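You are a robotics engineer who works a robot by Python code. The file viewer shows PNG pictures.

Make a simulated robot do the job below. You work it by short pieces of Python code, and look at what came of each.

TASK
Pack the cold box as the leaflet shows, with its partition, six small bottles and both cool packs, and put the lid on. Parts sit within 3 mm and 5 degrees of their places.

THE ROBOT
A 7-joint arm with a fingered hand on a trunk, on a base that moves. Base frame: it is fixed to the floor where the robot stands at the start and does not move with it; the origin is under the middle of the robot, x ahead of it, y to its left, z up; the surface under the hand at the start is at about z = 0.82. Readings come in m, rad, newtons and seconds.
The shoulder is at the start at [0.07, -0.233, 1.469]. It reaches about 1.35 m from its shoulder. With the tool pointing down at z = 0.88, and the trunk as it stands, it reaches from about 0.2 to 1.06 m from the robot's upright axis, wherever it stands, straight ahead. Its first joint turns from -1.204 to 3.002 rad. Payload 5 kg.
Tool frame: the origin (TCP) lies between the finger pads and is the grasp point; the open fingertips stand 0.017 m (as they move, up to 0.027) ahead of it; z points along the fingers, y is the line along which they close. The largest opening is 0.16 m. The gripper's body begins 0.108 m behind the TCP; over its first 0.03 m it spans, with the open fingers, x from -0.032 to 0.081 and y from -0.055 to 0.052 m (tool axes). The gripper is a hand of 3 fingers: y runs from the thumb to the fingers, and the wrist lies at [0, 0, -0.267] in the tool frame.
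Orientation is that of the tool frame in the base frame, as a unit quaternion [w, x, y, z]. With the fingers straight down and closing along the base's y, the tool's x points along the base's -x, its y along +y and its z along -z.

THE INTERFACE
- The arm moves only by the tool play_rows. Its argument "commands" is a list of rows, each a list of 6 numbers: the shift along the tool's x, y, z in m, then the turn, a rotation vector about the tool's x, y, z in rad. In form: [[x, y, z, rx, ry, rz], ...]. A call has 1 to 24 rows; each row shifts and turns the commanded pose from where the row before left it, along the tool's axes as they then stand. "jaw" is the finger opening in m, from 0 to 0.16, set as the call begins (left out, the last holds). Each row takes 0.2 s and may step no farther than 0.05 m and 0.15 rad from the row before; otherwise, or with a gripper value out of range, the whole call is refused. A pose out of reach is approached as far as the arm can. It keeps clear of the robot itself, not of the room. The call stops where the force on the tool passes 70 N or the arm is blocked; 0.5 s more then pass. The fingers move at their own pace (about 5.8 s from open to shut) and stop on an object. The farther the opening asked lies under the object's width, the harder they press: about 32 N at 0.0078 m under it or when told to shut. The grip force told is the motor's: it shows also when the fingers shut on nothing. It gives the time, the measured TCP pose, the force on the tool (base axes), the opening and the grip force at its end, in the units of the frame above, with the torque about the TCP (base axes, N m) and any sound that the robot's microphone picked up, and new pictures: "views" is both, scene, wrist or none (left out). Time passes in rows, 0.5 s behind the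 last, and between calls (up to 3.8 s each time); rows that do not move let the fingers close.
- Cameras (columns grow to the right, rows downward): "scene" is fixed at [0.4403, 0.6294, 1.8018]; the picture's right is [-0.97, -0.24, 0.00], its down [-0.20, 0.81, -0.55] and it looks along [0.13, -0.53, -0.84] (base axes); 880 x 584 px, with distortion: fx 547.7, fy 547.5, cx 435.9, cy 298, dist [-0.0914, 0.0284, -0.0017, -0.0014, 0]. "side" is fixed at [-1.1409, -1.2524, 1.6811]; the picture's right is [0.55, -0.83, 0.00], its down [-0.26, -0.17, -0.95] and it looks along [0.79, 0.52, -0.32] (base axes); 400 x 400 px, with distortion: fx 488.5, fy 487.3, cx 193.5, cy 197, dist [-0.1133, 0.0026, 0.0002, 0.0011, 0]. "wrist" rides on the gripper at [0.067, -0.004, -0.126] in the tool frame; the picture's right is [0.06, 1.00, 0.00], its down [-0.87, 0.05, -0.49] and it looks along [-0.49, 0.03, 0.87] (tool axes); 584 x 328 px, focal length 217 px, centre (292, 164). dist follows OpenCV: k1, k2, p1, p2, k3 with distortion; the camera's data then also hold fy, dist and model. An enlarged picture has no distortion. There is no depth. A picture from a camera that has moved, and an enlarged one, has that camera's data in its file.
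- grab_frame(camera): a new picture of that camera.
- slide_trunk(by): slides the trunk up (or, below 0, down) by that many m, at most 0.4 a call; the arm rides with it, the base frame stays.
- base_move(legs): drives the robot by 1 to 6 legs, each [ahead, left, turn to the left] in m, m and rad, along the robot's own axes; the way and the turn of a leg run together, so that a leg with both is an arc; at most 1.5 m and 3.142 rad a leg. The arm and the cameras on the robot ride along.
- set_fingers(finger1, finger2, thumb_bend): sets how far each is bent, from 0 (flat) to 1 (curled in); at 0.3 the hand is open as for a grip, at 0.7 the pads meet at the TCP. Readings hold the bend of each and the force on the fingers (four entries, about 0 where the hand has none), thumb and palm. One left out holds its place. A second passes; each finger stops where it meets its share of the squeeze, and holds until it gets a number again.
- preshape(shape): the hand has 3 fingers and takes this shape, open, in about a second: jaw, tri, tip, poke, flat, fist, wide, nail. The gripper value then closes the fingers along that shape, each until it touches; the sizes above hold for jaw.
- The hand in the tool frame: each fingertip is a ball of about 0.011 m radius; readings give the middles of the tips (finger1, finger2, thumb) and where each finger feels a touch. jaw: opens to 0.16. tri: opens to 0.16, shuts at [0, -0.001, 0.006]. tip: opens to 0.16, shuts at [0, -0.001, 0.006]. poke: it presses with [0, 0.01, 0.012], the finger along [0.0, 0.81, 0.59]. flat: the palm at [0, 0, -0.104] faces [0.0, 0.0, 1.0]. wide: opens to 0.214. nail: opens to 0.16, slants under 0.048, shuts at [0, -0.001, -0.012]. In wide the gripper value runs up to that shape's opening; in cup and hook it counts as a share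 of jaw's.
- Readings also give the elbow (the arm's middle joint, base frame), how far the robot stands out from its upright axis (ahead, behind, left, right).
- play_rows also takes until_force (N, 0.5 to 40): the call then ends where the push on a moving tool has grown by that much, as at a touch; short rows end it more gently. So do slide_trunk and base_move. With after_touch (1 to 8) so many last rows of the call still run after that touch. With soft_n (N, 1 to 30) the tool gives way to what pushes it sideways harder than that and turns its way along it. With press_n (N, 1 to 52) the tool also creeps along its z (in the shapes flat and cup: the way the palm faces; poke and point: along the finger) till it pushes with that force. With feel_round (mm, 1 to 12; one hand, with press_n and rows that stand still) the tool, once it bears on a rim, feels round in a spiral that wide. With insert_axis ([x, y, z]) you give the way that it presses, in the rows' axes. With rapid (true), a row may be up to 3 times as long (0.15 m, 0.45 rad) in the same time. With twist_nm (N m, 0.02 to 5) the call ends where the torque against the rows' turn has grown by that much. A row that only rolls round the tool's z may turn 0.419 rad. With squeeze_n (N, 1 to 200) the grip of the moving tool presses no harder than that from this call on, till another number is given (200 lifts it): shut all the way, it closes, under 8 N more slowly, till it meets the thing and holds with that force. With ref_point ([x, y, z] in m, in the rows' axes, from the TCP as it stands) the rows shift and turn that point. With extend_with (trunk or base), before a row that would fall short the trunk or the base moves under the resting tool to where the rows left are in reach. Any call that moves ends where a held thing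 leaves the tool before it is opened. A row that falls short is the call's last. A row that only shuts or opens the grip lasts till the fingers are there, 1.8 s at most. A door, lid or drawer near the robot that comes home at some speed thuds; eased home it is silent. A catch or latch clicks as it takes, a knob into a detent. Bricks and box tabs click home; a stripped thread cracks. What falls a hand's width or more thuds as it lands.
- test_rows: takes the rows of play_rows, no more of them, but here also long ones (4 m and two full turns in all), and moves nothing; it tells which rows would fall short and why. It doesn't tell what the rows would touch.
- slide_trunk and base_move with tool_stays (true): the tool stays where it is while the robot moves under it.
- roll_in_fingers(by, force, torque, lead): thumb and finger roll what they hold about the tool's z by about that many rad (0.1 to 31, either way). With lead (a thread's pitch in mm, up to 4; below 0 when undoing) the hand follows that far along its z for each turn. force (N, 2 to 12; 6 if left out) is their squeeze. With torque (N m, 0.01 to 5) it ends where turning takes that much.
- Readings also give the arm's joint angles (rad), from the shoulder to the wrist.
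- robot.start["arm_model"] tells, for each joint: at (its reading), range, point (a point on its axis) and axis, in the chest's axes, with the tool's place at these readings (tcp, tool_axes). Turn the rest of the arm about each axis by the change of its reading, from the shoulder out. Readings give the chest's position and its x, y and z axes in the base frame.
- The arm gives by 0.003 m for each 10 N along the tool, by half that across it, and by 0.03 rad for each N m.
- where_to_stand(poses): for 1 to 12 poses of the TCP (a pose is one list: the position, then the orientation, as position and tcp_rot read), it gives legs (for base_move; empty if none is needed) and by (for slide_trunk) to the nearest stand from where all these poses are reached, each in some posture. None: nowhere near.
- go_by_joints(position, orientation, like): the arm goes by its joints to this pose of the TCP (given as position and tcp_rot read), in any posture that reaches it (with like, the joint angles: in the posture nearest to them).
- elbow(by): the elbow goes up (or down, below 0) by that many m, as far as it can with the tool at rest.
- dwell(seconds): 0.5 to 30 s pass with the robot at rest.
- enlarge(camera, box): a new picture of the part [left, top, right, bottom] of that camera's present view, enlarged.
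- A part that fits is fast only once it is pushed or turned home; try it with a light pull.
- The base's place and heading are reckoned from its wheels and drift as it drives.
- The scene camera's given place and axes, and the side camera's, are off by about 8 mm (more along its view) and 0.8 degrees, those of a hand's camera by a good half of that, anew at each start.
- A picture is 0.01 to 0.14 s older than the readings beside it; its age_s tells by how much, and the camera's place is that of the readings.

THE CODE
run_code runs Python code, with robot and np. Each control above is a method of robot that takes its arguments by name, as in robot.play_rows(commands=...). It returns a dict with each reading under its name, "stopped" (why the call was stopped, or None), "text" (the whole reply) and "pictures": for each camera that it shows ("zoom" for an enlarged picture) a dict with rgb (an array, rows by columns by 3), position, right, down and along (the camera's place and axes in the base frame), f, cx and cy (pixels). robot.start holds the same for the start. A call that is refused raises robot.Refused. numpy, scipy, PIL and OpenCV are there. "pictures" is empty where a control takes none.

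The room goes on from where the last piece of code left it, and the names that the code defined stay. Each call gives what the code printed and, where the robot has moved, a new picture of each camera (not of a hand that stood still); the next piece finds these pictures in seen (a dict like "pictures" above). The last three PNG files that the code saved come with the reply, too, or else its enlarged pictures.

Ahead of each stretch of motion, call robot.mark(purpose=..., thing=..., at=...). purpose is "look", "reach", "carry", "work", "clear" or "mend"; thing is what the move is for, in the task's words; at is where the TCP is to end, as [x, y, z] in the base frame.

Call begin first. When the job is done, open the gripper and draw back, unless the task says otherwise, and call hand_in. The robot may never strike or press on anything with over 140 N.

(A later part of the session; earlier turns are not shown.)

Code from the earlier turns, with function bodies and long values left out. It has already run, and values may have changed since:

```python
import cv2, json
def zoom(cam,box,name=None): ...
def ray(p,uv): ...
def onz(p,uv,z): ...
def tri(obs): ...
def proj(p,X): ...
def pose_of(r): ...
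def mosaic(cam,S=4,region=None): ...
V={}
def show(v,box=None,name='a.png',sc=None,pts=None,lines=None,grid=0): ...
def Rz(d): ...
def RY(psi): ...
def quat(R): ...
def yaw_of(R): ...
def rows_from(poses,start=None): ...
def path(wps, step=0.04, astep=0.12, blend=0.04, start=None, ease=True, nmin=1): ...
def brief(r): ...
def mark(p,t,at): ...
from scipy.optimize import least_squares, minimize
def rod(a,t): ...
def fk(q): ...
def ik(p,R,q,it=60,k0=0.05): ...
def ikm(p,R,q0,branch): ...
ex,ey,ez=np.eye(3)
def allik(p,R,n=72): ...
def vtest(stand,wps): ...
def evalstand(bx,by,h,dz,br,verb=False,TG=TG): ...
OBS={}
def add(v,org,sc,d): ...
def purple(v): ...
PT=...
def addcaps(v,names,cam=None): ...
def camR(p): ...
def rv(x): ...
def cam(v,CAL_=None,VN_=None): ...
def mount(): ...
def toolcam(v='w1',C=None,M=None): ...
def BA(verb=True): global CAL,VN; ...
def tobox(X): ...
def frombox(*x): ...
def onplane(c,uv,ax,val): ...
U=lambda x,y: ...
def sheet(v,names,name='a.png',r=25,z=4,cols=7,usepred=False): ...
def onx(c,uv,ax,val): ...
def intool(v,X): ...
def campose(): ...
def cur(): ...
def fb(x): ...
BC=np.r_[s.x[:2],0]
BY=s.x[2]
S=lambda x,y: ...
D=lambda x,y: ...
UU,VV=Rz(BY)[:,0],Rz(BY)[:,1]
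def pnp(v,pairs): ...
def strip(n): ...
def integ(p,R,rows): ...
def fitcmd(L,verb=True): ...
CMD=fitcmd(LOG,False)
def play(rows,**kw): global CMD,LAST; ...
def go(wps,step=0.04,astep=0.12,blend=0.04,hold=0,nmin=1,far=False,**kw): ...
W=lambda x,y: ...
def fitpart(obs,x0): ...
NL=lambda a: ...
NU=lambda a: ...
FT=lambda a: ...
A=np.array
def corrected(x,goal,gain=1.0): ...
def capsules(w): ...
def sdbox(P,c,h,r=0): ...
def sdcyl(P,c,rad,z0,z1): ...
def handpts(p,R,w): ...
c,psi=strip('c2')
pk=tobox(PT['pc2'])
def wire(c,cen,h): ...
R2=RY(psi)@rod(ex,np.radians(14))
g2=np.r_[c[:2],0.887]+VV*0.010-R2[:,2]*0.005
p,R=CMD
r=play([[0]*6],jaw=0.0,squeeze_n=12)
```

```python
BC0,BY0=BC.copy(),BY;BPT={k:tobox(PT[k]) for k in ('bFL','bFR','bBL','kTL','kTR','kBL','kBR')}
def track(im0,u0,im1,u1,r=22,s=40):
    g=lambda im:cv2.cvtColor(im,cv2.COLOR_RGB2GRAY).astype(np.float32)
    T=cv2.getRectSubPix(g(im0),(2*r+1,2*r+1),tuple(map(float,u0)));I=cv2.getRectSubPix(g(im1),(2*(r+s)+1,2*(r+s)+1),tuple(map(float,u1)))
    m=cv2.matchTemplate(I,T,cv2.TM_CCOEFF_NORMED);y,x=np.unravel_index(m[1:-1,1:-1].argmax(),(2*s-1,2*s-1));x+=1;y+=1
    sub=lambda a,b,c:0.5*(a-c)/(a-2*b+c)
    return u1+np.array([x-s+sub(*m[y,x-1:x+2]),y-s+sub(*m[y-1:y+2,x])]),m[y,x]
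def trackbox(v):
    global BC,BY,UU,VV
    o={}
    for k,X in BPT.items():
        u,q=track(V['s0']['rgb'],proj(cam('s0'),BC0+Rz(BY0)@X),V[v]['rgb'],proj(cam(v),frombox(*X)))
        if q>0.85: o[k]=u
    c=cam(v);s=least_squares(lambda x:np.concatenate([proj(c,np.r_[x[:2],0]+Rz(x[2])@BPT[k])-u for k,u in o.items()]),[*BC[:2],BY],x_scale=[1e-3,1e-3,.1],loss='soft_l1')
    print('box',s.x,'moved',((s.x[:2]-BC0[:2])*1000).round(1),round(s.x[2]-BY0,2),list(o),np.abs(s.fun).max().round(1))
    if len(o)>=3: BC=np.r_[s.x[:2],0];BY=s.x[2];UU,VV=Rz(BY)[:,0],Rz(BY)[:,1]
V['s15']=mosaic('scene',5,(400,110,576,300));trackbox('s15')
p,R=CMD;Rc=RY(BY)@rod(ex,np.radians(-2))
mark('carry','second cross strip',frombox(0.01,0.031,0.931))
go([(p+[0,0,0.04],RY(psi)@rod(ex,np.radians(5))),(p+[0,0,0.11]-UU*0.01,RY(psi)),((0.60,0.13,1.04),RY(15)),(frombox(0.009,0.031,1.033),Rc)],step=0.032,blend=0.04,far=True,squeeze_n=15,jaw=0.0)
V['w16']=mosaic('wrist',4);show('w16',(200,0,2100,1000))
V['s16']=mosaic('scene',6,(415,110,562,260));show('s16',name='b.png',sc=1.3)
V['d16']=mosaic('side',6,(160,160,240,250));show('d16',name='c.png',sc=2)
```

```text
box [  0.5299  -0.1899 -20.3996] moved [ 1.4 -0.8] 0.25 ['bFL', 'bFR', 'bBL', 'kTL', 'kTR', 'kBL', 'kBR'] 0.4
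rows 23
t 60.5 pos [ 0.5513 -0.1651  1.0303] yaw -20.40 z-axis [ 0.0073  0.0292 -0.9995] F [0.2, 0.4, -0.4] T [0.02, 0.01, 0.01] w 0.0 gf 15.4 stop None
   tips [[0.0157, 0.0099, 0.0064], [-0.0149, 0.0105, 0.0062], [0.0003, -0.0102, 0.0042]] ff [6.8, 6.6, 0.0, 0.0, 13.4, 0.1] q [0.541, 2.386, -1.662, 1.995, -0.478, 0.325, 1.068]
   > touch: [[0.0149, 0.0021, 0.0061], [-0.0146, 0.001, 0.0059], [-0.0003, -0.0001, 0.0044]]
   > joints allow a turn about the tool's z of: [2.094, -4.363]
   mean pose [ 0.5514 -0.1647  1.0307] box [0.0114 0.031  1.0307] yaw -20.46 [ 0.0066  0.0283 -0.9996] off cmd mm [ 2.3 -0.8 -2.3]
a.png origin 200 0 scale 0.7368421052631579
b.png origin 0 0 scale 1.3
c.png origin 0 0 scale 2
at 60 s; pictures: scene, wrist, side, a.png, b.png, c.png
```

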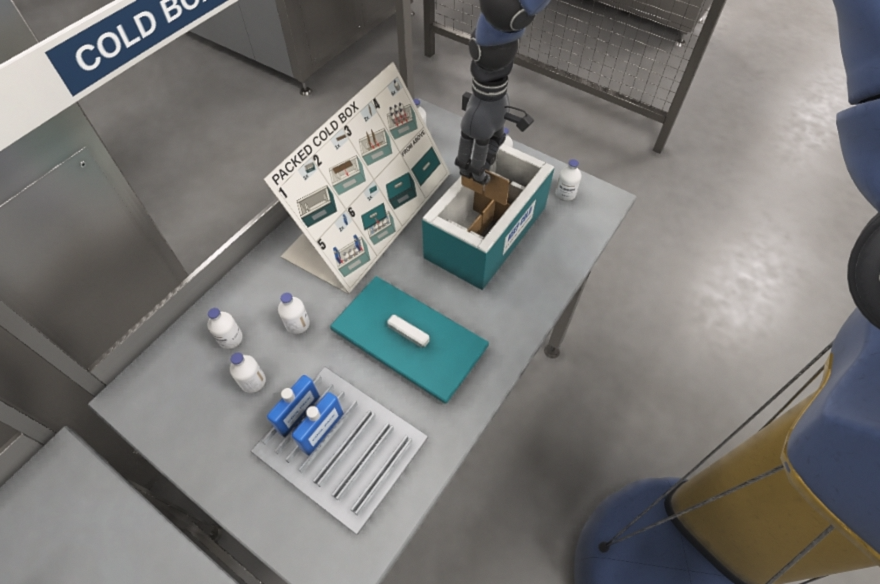

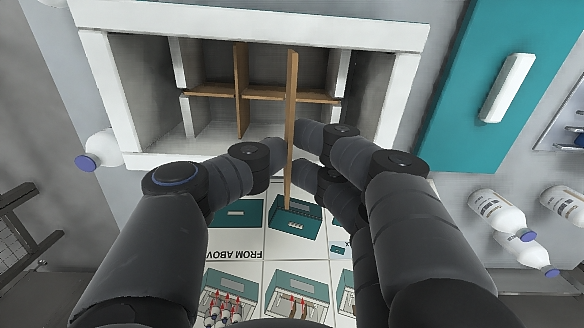

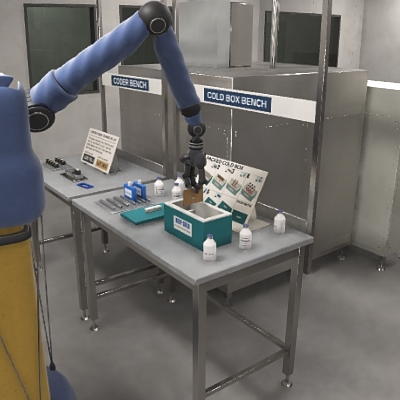

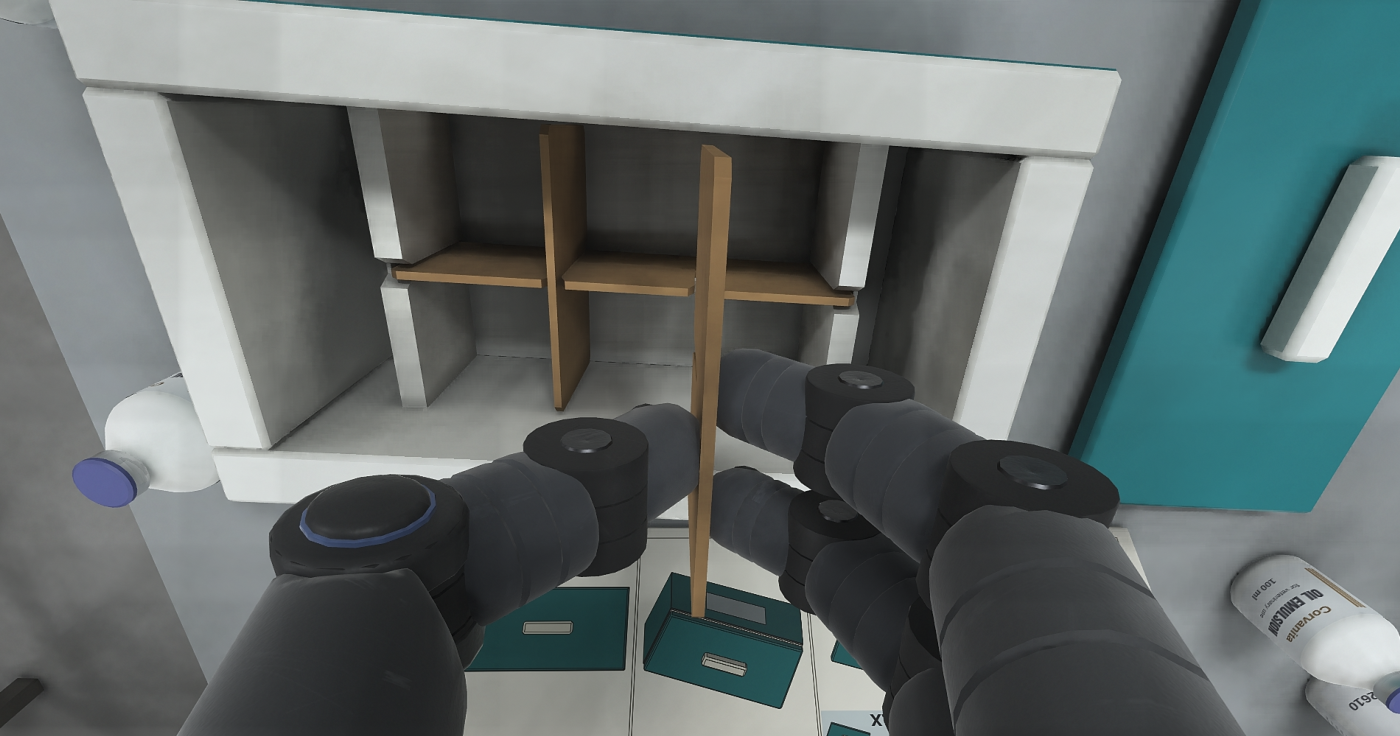

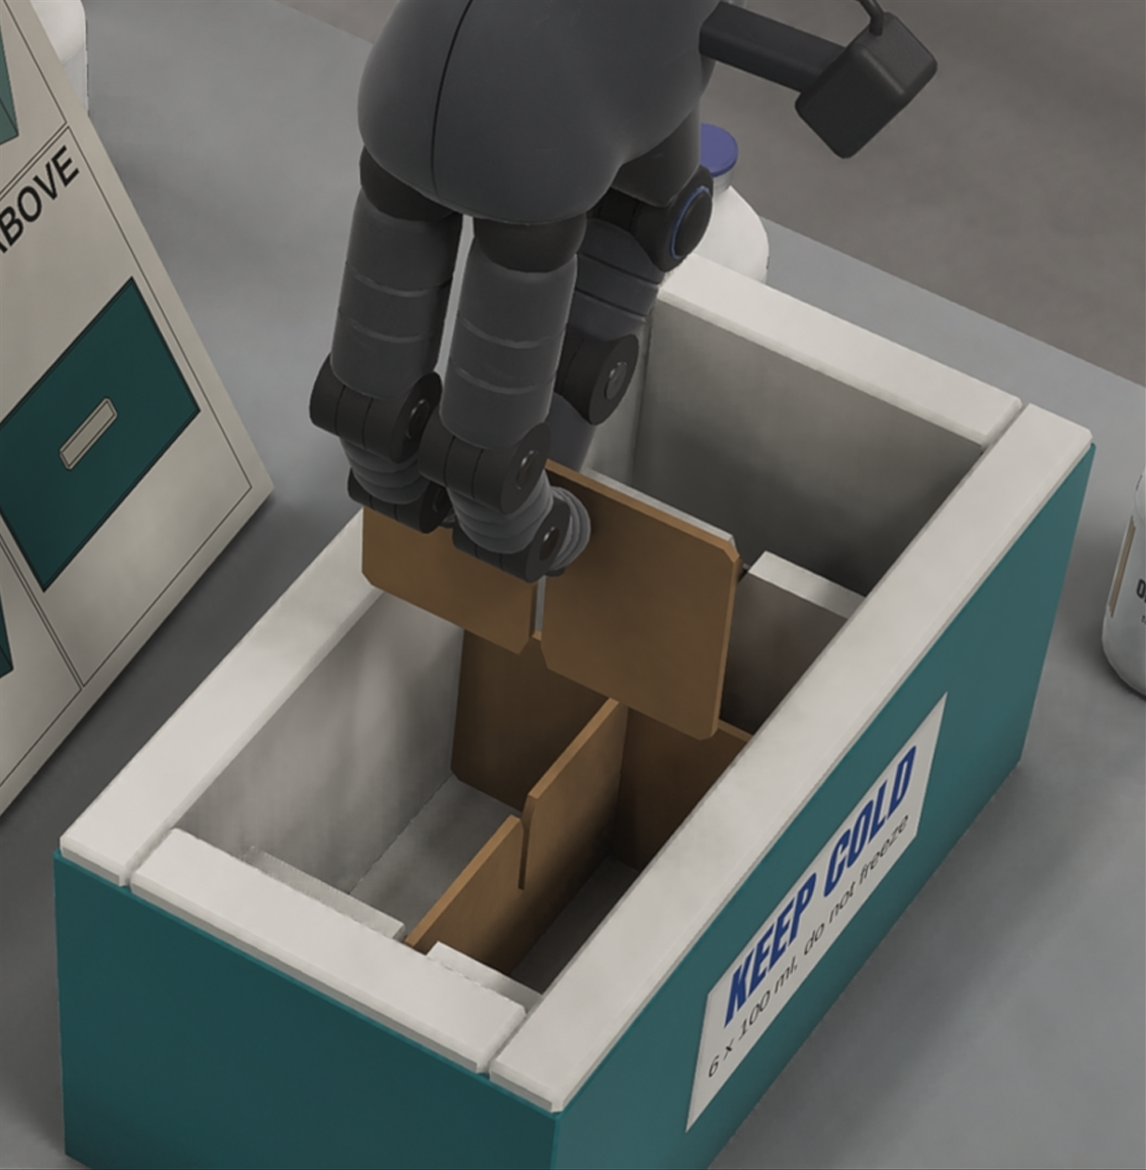

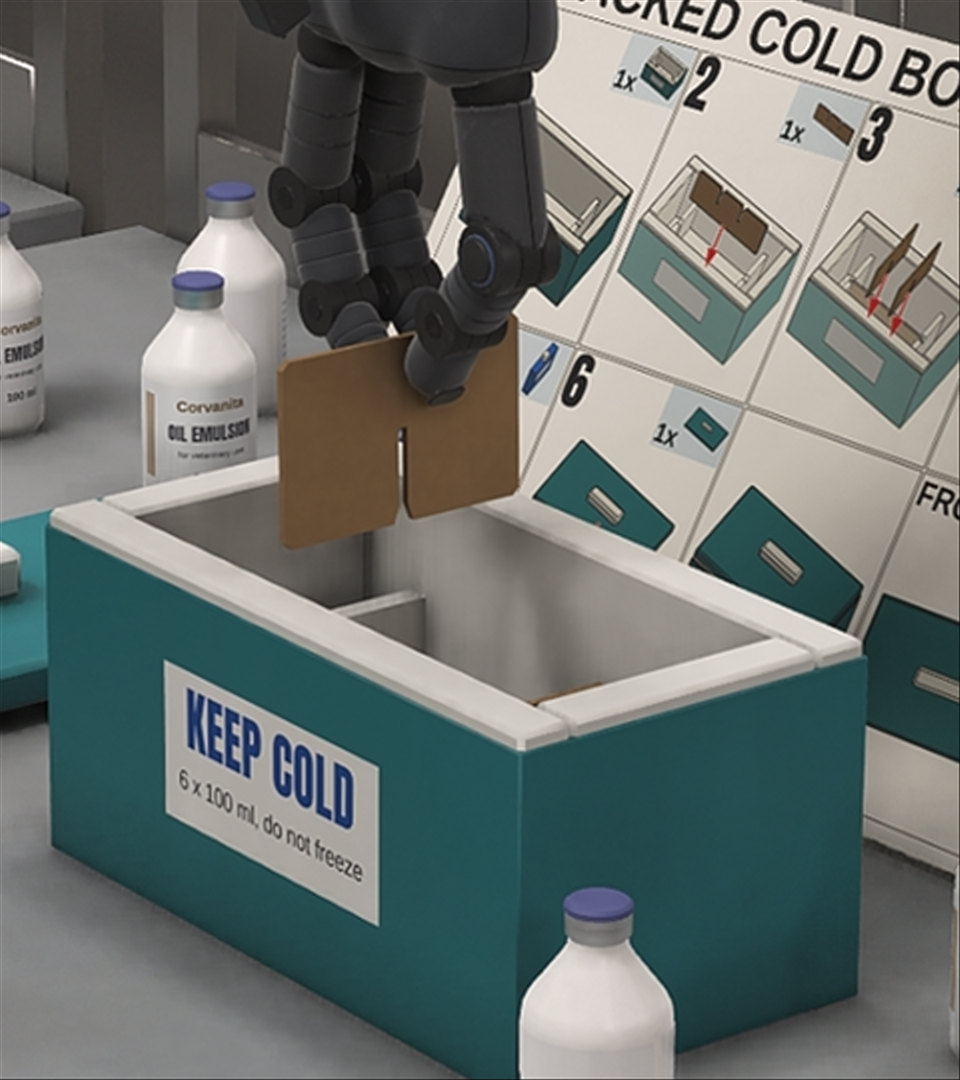

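```python
add('w16',(200,0),0.736842,dict(q3=(629,587),q2=(625,670),q5=(638,538)))
c16=pnp('w16',[((-.077,.1426,.9507),W(1117,69)),((-.0053,-.092,.91),W(375,257)),((-.0053,-.082,.91),W(402,259)),((-.0053,.082,.91),W(839,286)),((-.0053,.092,.91),W(865,287)),((.054,-.092,.91),W(403,406)),((.054,-.082,.91),W(427,407))]+[(tobox(PT[k]),OBS[('w16',k)]) for k in ('q2','q3','q5')])
cs,cd=cam('s16'),cam('d16')
x=fitpart([(c16,NL,W(707,145)),(c16,NU,W(722,157)),(c16,FT,W(698,616)),(cs,NL,A([717,729])/1.3),(cs,NU,A([739,559])/1.3),(cs,lambda a:(a,.0015,.003),A([362,573])/1.3),
 (cd,NL,A([282,541])/2),(cd,NU,A([279,370])/2),(cd,lambda a:(a,-.0015,.003),A([519,488])/2),(cd,lambda a:(a,-.0015,.067),A([518,321])/2)],[0,.028,.966,0,0,0,.053])
print('slot',onplane(c16,W(688,292),2,.91),[onplane(cs,A(uv)/1.3,0,-.0015) for uv in [(521,889)]])
print('c1',onplane(c16,W(544,135),2,.91),onplane(c16,W(558,407),2,.91))
```

```text
pnp [ 0.0009 -0.0023 -0.0003] [ 0.0018 -0.0011  0.0027] [ 1.9  0.5  0.2  0.3  1.  -0.2 -2.4 -1.  -3.1 -0.2 -0.7 -0.4  0.1 -0.1 -0.   0.3  0.7  0.9  2.7  0.2]
centre [0.0019 0.028  0.9672] rot deg (u,v,z) [-1.4369  0.5244  0.6677] a 0.0533470297076325 [-0.9 -1.3 -0.2  0.   0.   0.6 -1.9  3.4 -1.5  0.   1.1  0.3  0.4 -0.1  0.9 -0.3 -0.3 -1.3  0.2 -1.4]
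slot [0.0006 0.0246 0.91  ] [array([-0.0015,  0.03  ,  0.8782])]
c1 [-0.0494 -0.0272  0.91  ] [ 0.0511 -0.0278  0.91  ]
at 60 s; pictures: none, as the robot has not moved
```

```python
a=corrected(x,(0,.029,.959),.8);b=corrected(x,(0,.0287,.868),.8)
r=go([a,b],step=0.006,blend=0.003,until_force=3.5)
V['w17']=mosaic('wrist',4,(130,0,490,246));show('w17',sc=.8)
V['s17']=mosaic('scene',5,(400,110,576,300));trackbox('s17');show('s17',name='b.png',sc=1.2)
```

```text
t 64.9 pos [ 0.5477 -0.1643  0.9349] yaw -20.87 z-axis [ 0.0176  0.0516 -0.9985] F [0.5, -0.6, 0.0] T [0.0, 0.03, 0.02] w 0.0 gf 15.0 stop None
   tips [[0.0157, 0.0099, 0.0064], [-0.0149, 0.0105, 0.0062], [0.0003, -0.0102, 0.0042]] ff [6.5, 6.6, 0.0, 0.0, 13.2, 0.0] q [0.618, 2.25, -1.806, 1.946, -0.389, 0.223, 1.066]
   > touch: [[0.0154, 0.002, 0.0047], [-0.0148, 0.0024, 0.0043], [-0.0006, -0.0003, 0.0048]]
   > joints allow a turn about the tool's z of: [2.094, -4.363]
   mean pose [ 0.5478 -0.164   0.9342] box [0.0078 0.0305 0.9342] yaw -20.84 [ 0.0174  0.0503 -0.9986] off cmd mm [ 0.6 -0.7  0.2]
a.png origin 0 0 scale 0.8
box [  0.5299  -0.1899 -20.385 ] moved [ 1.4 -0.8] 0.26 ['bFL', 'bFR', 'bBL', 'kTL', 'kTR', 'kBL', 'kBR'] 0.2
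b.png origin 0 0 scale 1.2
at 65 s; pictures: scene, wrist, side, a.png, b.png
```

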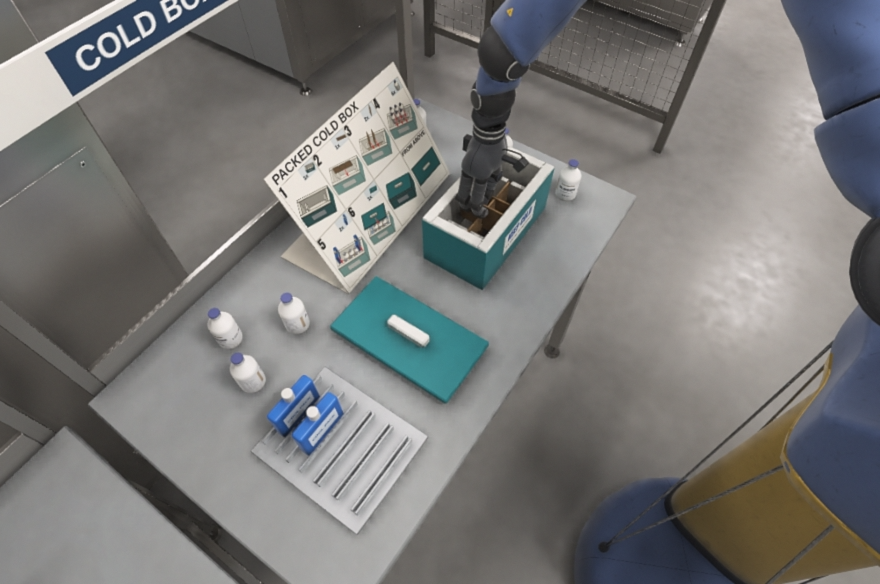

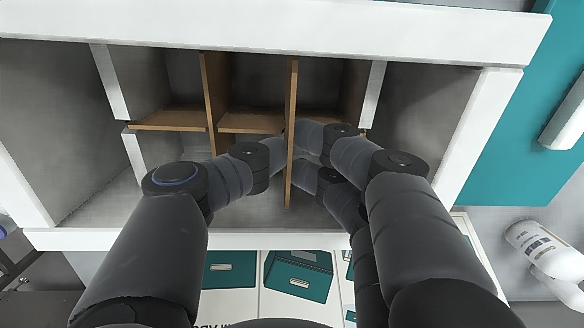

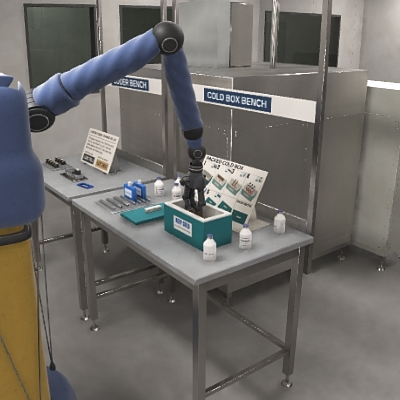

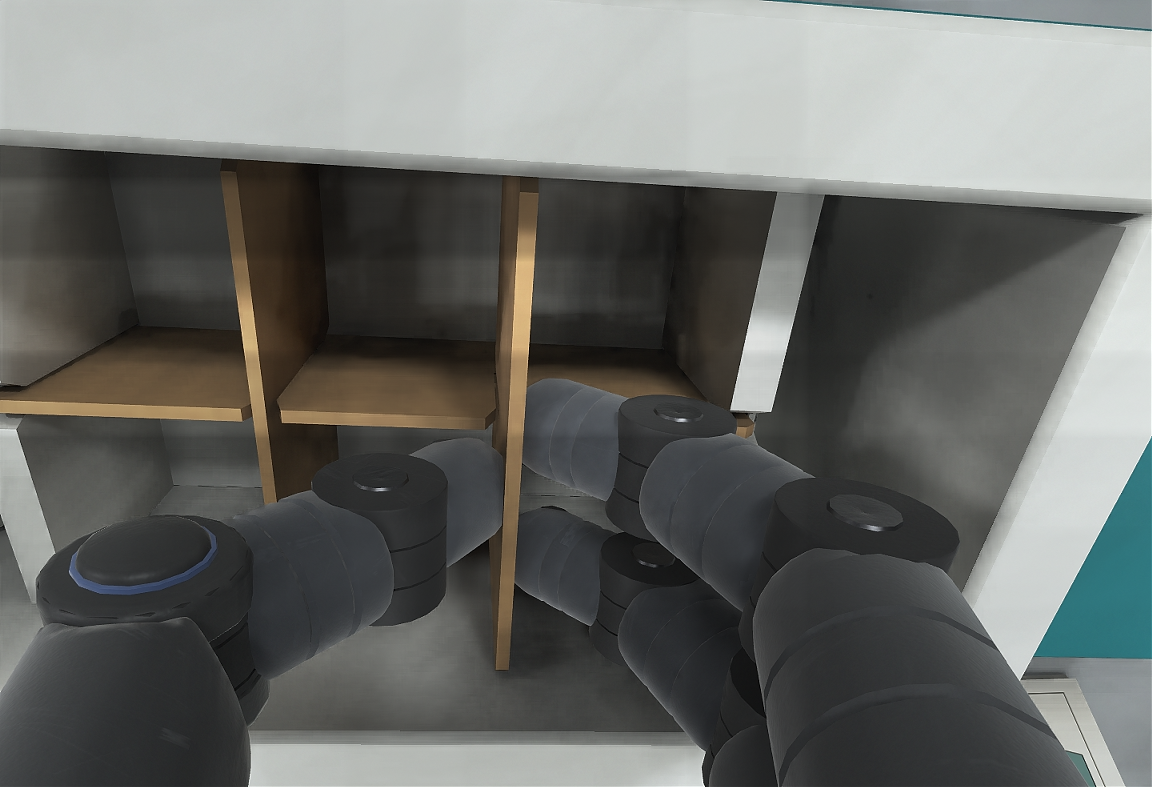

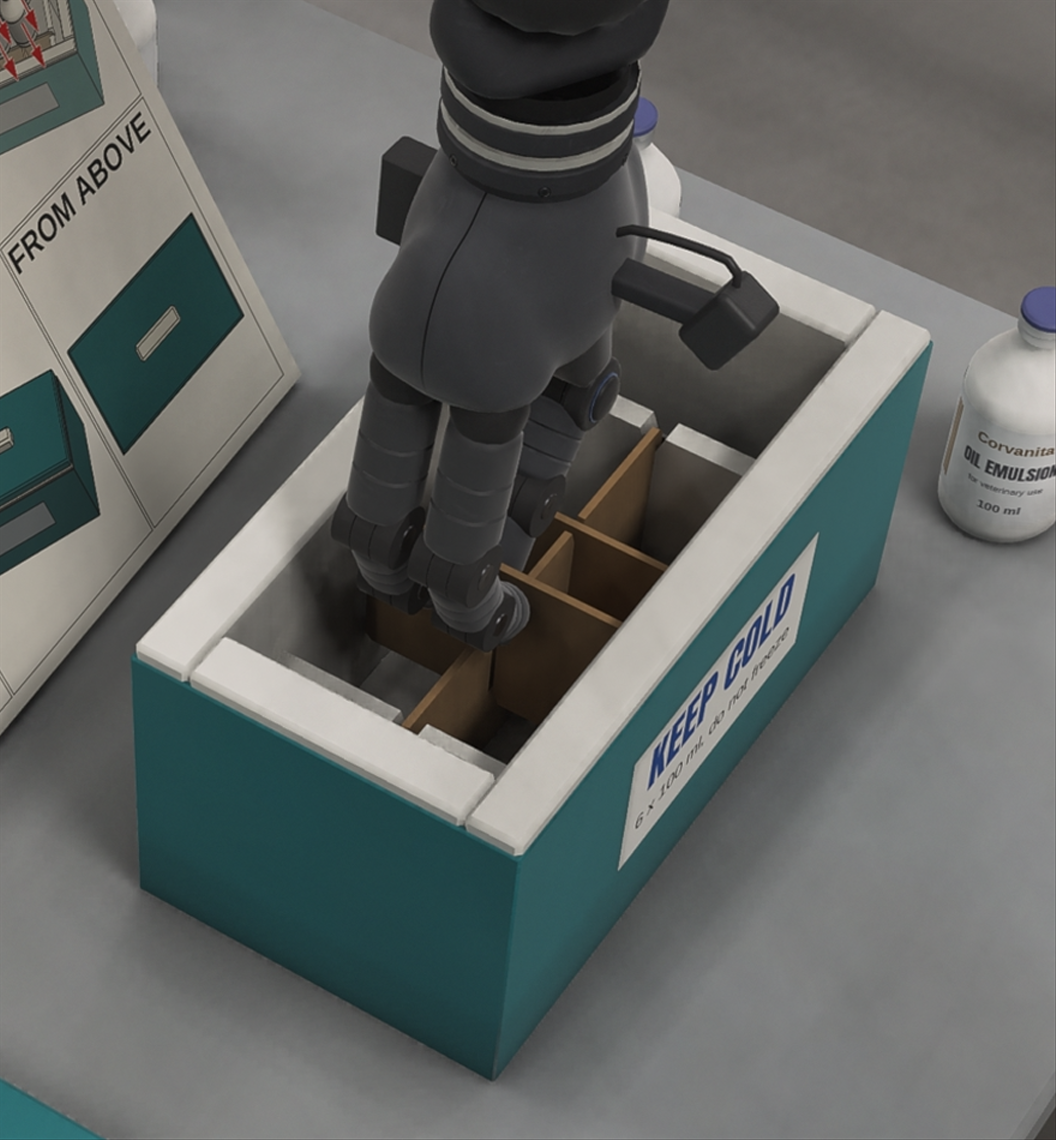

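```python
mark('clear','second cross strip',frombox(0.008,0.03,1.0))
r=play([[0]*6],jaw=0.016)
V['w18']=mosaic('wrist',4,(100,0,460,246));show('w18',sc=.8)
PROF=[(0,.021),(.003,.0252),(.072,.0252),(.078,.0235),(.091,.0105),(.094,.011),(.101,.011),(.1012,.0115),(.105,.0115)]
def bottle_lines(c,base,R=np.eye(3),prof=PROF):
    L=[];a=np.linspace(0,2*np.pi,33)
    for z,rr in prof:
        P=[proj(c,base+R@[rr*np.cos(t),rr*np.sin(t),z]) for t in a];L+=list(zip(P[:-1],P[1:]))
    return L
show('d0',(660,850,790,1050),'b.png',sc=5,lines=bottle_lines(cam('d0'),np.r_[PT['A'][:2],.82]))
show('w1',(330,180,630,370),'c.png',sc=4,lines=bottle_lines(cam('w1'),np.r_[PT['D'][:2],.82]))
print({k:PT[k] for k in 'ABCDEF'})
```

```text
t 66.1 pos [ 0.5477 -0.1643  0.9353] yaw -20.87 z-axis [ 0.0196  0.0513 -0.9985] F [-0.6, 0.9, 0.3] T [0.01, -0.01, 0.04] w 0.0158 gf 0.1 stop None
   tips [[0.0158, 0.0183, 0.0066], [-0.0149, 0.0187, 0.0059], [0.0008, -0.0191, 0.0054]] ff [0.0, 0.0, 0.0, 0.0, 0.0, 0.1] q [0.618, 2.251, -1.806, 1.946, -0.389, 0.223, 1.066]
   > mean force: [-0.16, 0.06, -0.27]
   > joints allow a turn about the tool's z of: [2.094, -4.363]
   mean pose [ 0.5478 -0.164   0.9346] box [0.0078 0.0305 0.9346] yaw -20.84 [ 0.0186  0.0502 -0.9986] off cmd mm [ 0.5 -0.7  0.7]
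a.png origin 0 0 scale 0.8
b.png origin 660 850 scale 5
c.png origin 330 180 scale 4
{'A': array([ 0.3656, -0.3539,  0.9233]), 'B': array([ 0.5395, -0.4226,  0.9232]), 'C': array([ 0.7719, -0.4761,  0.9233]), 'D': array([0.8608, 0.1462, 0.9233]), 'E': array([0.983 , 0.2129, 0.9233]), 'F': array([0.8983, 0.2897, 0.9233])}
at 66 s; pictures: scene, wrist, side, a.png, b.png, c.png
```

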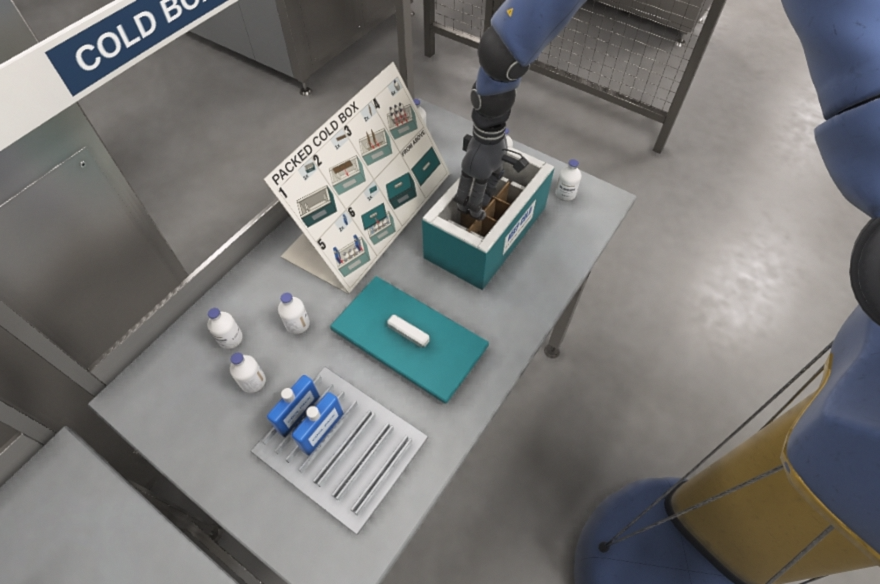

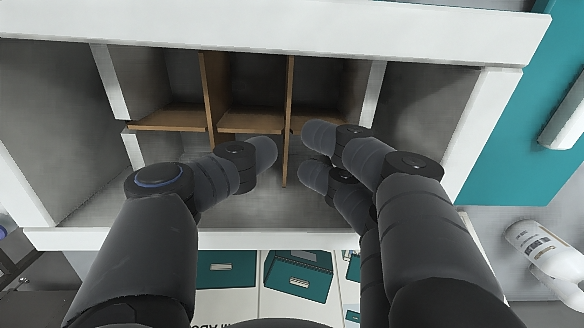

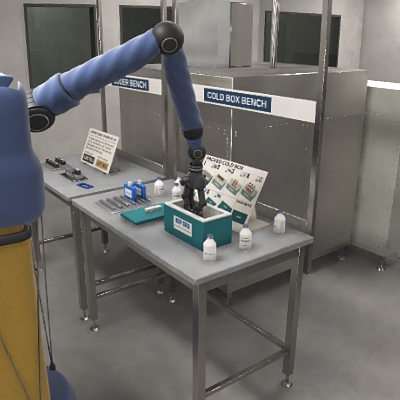

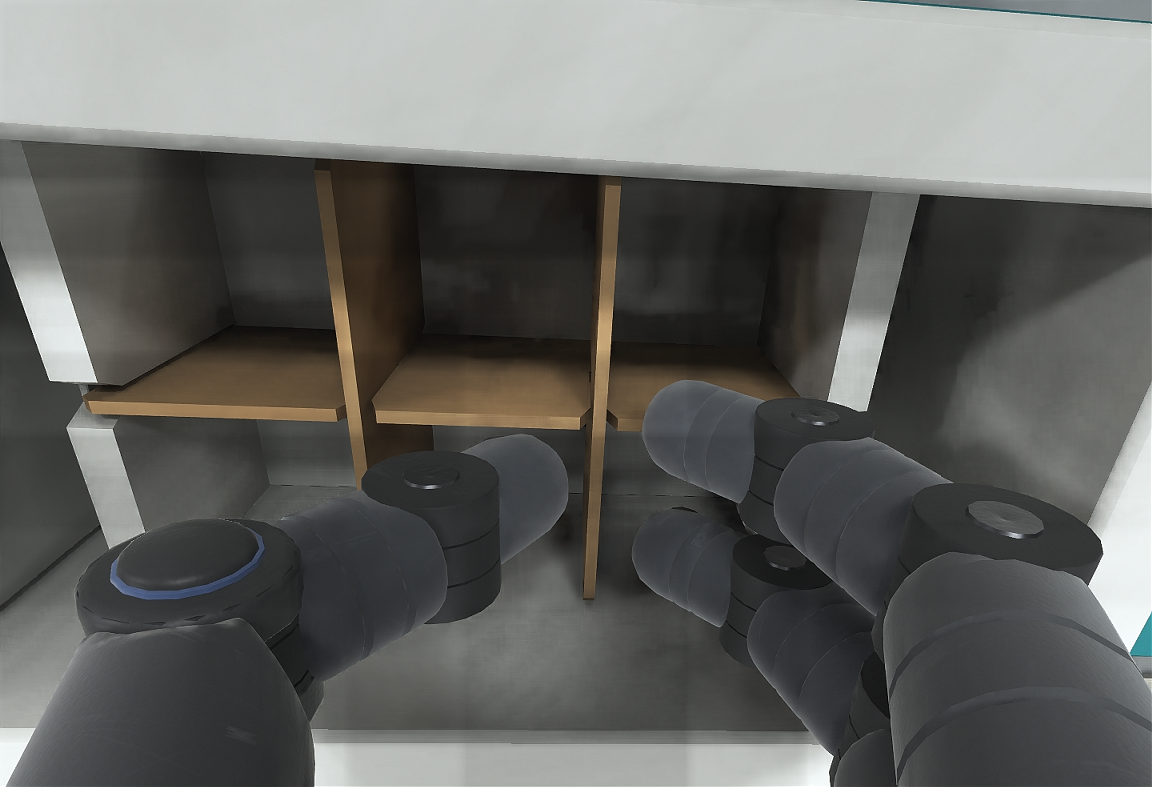

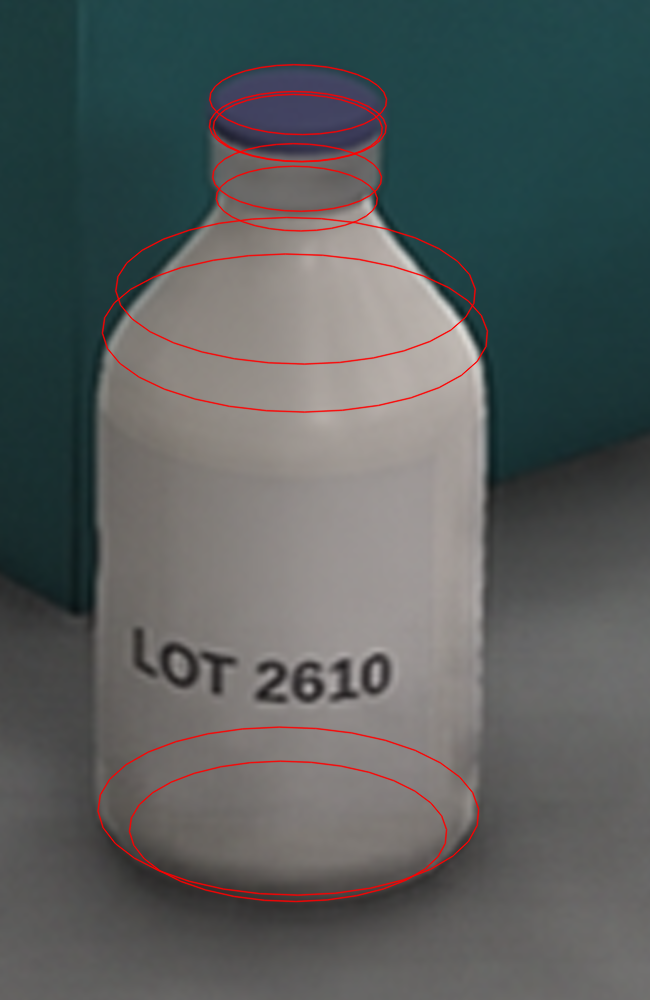

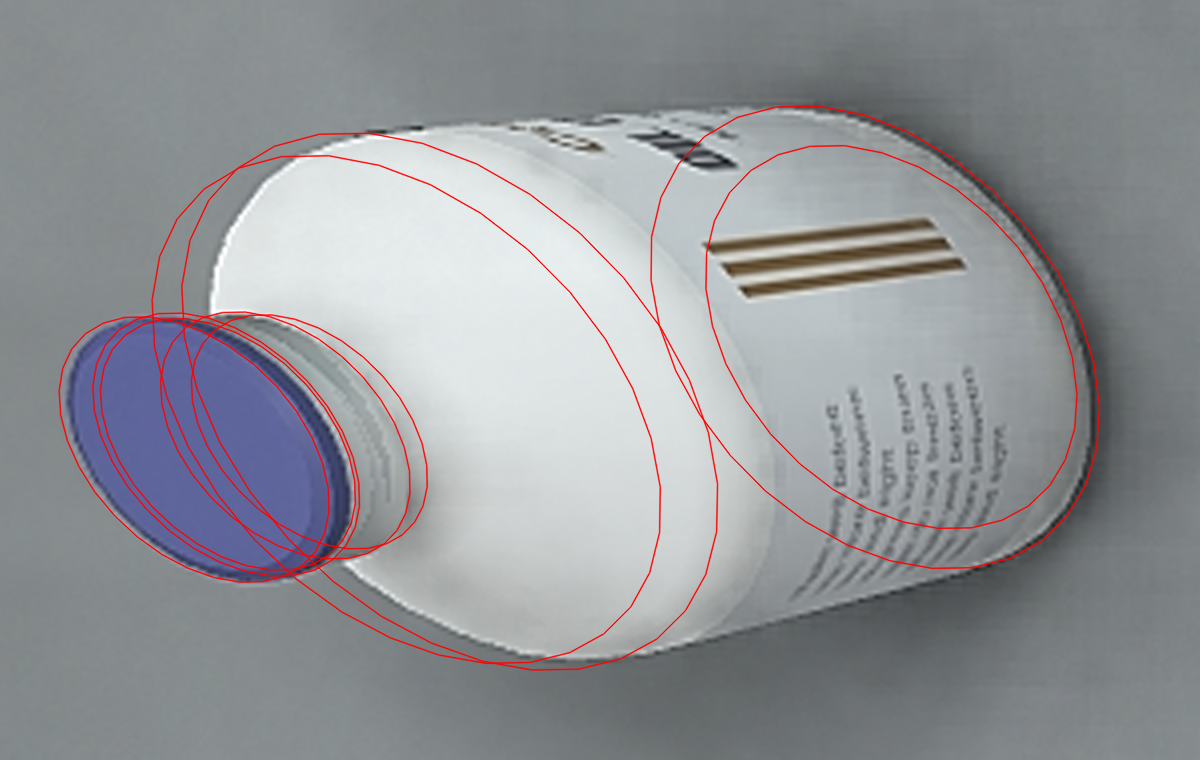

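```python
PROF=[(0,.021),(.004,.0253),(.066,.0253),(.073,.023),(.090,.010),(.094,.011),(.1048,.0112)]
TILT=rod(ex,np.radians(-2.3));GP=np.array([0,0.0018,0.0053])
CELL={(i,j):np.array([.028*i,{-1:-.0553,0:.0008,1:.0562}[j]]) for i in(-1,1) for j in(-1,0,1)}
def sdwalls(P):
    return np.minimum.reduce([sdbox(P,(s*.0653,0,.887),(.011,.1426,.067)) for s in(-1,1)]+[sdbox(P,(0,s*.1325,.887),(.077,.0105,.067)) for s in(-1,1)]+[sdbox(P,(0,s*.087,.875),(.055,.005,.035)) for s in(-1,1)])
def sdbottle(P,c,z0=.84):
    return np.minimum.reduce([sdcyl(P,c,.0112,z0,z0+.105),sdcyl(P,c,.0253,z0,z0+.068),sdcyl(P,c,.02,z0,z0+.077),sdcyl(P,c,.015,z0,z0+.084)])
for cell in [(1,0),(-1,0),(1,1),(1,-1)]:
  for dy in (-20,-12,-6,0,6,12,20):
    R=RY(BY+dy)@TILT;p=frombox(*CELL[cell],.939)-R@GP;o=[]
    for w in (0.018,0.028):
        P,rad=handpts(p,R,w);o+=[(sdwalls(P)-rad).min(),min((sdbottle(P,CELL[k])-rad).min() for k in CELL if k!=cell)]
    print(cell,dy,(np.array(o)*1000).round(1))
print({k:tobox(PT[k]) for k in ['A','B','C','D','E','F','lf1','lf2','lf4']})
```

```text
(1, 0) -20 [ -9.9   1.3 -11.1  -1.6]
(1, 0) -12 [-7.2  2.7 -7.6 -0.1]
(1, 0) -6 [-3.8  2.9 -4.3  0.1]
(1, 0) 0 [-0.1  3.2  0.  -0.4]
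(1, 0) 6 [2.2 2.9 2.8 0.1]
(1, 0) 12 [ 4.3  2.7  4.1 -0.1]
(1, 0) 20 [-0.5  1.3 -2.2 -1.6]
(-1, 0) -20 [-0.5  1.3 -2.2 -1.6]
(-1, 0) -12 [ 4.3  2.7  4.1 -0.1]
(-1, 0) -6 [2.2 2.9 2.8 0.1]
(-1, 0) 0 [-0.1  3.2  0.  -0.4]
(-1, 0) 6 [-3.8  2.9 -4.3  0.1]
(-1, 0) 12 [-7.2  2.7 -7.6 -0.1]
(-1, 0) 20 [ -9.9   1.3 -11.1  -1.6]
(1, 1) -20 [ -9.9   3.7 -11.1   1.9]
(1, 1) -12 [-7.2  3.7 -7.6  0.7]
(1, 1) -6 [-3.8  3.8 -4.3 -0.6]
(1, 1) 0 [-0.1  3.4  0.  -1. ]
(1, 1) 6 [ 2.2  3.8  2.8 -0.6]
(1, 1) 12 [4.3 3.7 4.1 0.7]
(1, 1) 20 [-0.5  3.7 -2.2  1.9]
(1, -1) -20 [ -9.9   1.7 -11.1  -1.1]
(1, -1) -12 [-7.2  2.9 -7.6  0.3]
(1, -1) -6 [-3.8  3.1 -4.3  1.4]
(1, -1) 0 [-0.1  3.5  0.   1.5]
(1, -1) 6 [2.2 3.1 2.8 1.4]
(1, -1) 12 [4.3 2.9 4.1 0.3]
(1, -1) 20 [-0.5  1.7 -2.2 -1.1]
{'A': array([-0.0969, -0.2109,  0.9233]), 'B': array([ 0.0901, -0.2148,  0.9232]), 'C': array([ 0.3265, -0.184 ,  0.9233]), 'D': array([0.1931, 0.4303, 0.9233]), 'E': array([0.2844, 0.5354, 0.9233]), 'F': array([0.1783, 0.5778, 0.9233]), 'lf1': array([0.3014, 0.3195, 1.0853]), 'lf2': array([ 0.3228, -0.1012,  1.0853]), 'lf4': array([0.1512, 0.3105, 0.8291])}
at 66 s; pictures: none, as the robot has not moved
```

```python
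def Rb(dy): return RY(BY+dy)@TILT
def gpos(k,R,dz=0): return np.r_[PT[k][:2],0.9195+dz]-R@GP
NV=[20]
def snap(kinds='w',wreg=(146,40,438,246),sreg=(400,110,576,300),dreg=(160,150,240,250)):
    NV[0]+=1;out=[]
    for k in kinds:
        n=k+str(NV[0]);V[n]=mosaic(*{'w':('wrist',4,wreg),'s':('scene',5,sreg),'d':('side',6,dreg)}[k]);out.append(n)
    return out
def seecap(k):
    v,=snap('w');c=cam(v);u=proj(c,PT[k]);ce,st=min(purple(v),key=lambda t:np.linalg.norm(t[0]-u));X=onz(c,ce,0.9233)
    print('cap',k,X,'vs map mm',((X-PT[k])*1000).round(1),st[2:]);show(v,sc=.9,lines=bottle_lines(c,np.r_[X[:2],.82],prof=PROF));return X,v
RG=Rb(11);g=gpos('D',RG);p,R=CMD
mark('reach','bottle 1',g)
go([(p+[0,0,0.075],R),(frombox(0.10,0.30,1.015),RG),(g+[0,0,0.085],RG),(g+[0,0,0.03],RG)],step=0.036,blend=0.04,far=True,jaw=0.042)
X,v=seecap('D')
```

```text
rows 17
t 70.1 pos [0.8613 0.1449 0.951 ] yaw -9.53 z-axis [ 0.0073  0.0395 -0.9992] F [0.2, -0.3, 0.0] T [0.01, 0.02, 0.01] w 0.0419 gf 0.0 stop None
   tips [[0.015, 0.0307, 0.0057], [-0.015, 0.0307, 0.0077], [-0.0003, -0.0327, 0.0053]] ff [0.0, 0.0, 0.0, 0.0, 0.1, 0.0] q [0.089, 1.77, -0.604, 1.456, -1.044, 0.271, 0.998]
   > joints allow a turn about the tool's z of: [2.094, -5.061]
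   mean pose [0.862  0.1445 0.9514] box [0.1948 0.4291 0.9514] yaw -9.50 [ 0.0068  0.0415 -0.9991] off cmd mm [ 1.5  0.3 -3.4]
cap D [0.8622 0.1467 0.9233] vs map mm [1.4 0.5 0. ] [ 115  109 9899]
a.png origin 0 0 scale 0.9
at 70 s; pictures: scene, wrist, side, a.png
```

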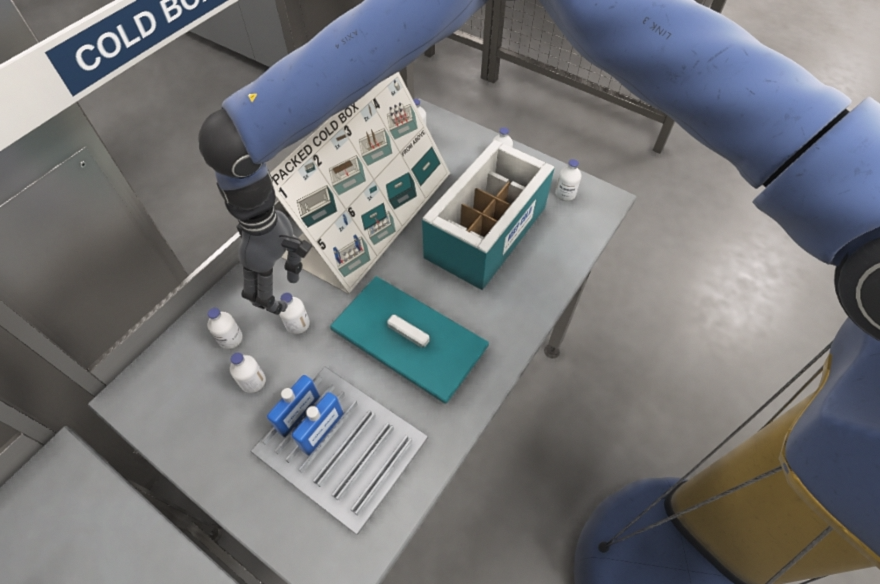

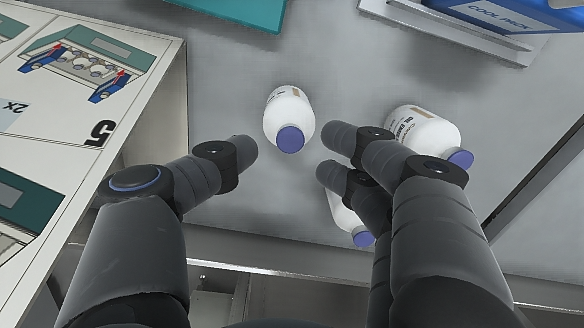

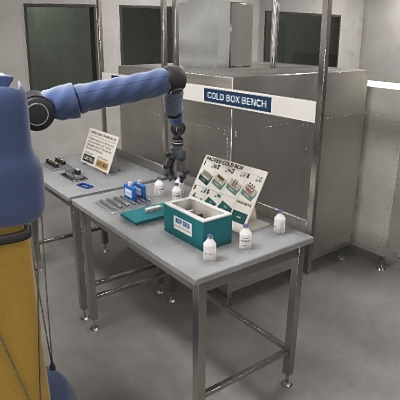

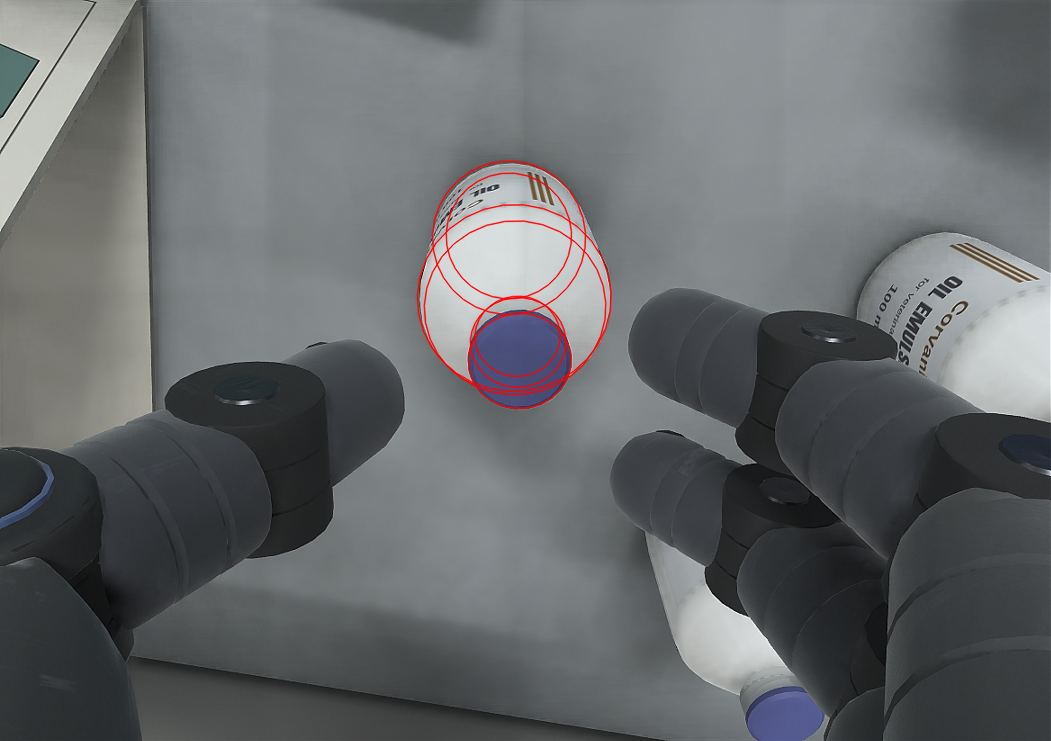

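```python
def grab(X,R,z=0.9195,sq=16):
    pc,Rc_=campose();p,Rm=cur();t=np.r_[X[:2],z]-R@GP;t[:2]+=(p-pc)[:2]
    r=go([(t,Rm)],step=0.01)
    assert np.linalg.norm(r['contact_force'])<3
    pc,Rc_=campose();print('cap in tool',Rc_.T@(X-pc))
    r=play([[0]*6],jaw=0.0,squeeze_n=sq)
grab(X,RG)
v,=snap('w');show(v,sc=1.1,lines=bottle_lines(cam(v),np.r_[X[:2],.82],prof=PROF))
v2,=snap('s',sreg=(220,240,396,357));show(v2,name='b.png',sc=1.3)
```

```text
t 72.0 pos [0.8611 0.1449 0.9273] yaw -9.53 z-axis [ 0.0053  0.0397 -0.9992] F [0.1, -0.5, 0.1] T [0.01, -0.01, 0.01] w 0.0419 gf 0.0 stop None
   tips [[0.015, 0.0307, 0.0057], [-0.015, 0.0307, 0.0077], [-0.0003, -0.0327, 0.0053]] ff [0.1, 0.0, 0.0, 0.0, 0.0, 0.1] q [0.073, 1.737, -0.595, 1.438, -1.038, 0.248, 0.99]
   > joints allow a turn about the tool's z of: [2.094, -5.061]
   mean pose [0.861  0.1456 0.9264] box [0.1935 0.4298 0.9264] yaw -9.45 [ 0.0039  0.0395 -0.9992] off cmd mm [ 1.3  0.9 -1.7]
cap in tool [-0.0012  0.0005  0.0023]
t 74.1 pos [0.8609 0.1445 0.9268] yaw -9.53 z-axis [ 0.0053  0.0397 -0.9992] F [0.6, -0.4, 0.7] T [0.01, 0.02, 0.03] w 0.0119 gf 12.8 stop None
   tips [[0.0149, 0.0134, 0.0054], [-0.0152, 0.0135, 0.0052], [-0.0008, -0.0181, 0.0042]] ff [6.4, 5.6, 0.1, 0.0, 9.5, 0.0] q [0.073, 1.737, -0.597, 1.438, -1.037, 0.248, 0.99]
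   > mean force: [-0.08, 0.05, 0.06]
   > touch: [[0.0085, 0.0081, 0.0055], [-0.0075, 0.0084, 0.0056], [-0.0002, -0.0091, 0.0055]]
   > joints allow a turn about the tool's z of: [2.094, -5.061]
   mean pose [0.8608 0.1452 0.9259] box [0.1935 0.4293 0.9259] yaw -9.46 [ 0.0039  0.0395 -0.9992] off cmd mm [ 1.1  0.5 -2.2]
a.png origin 0 0 scale 1.1
b.png origin 0 0 scale 1.3
at 74 s; pictures: scene, wrist, side, a.png, b.png
```

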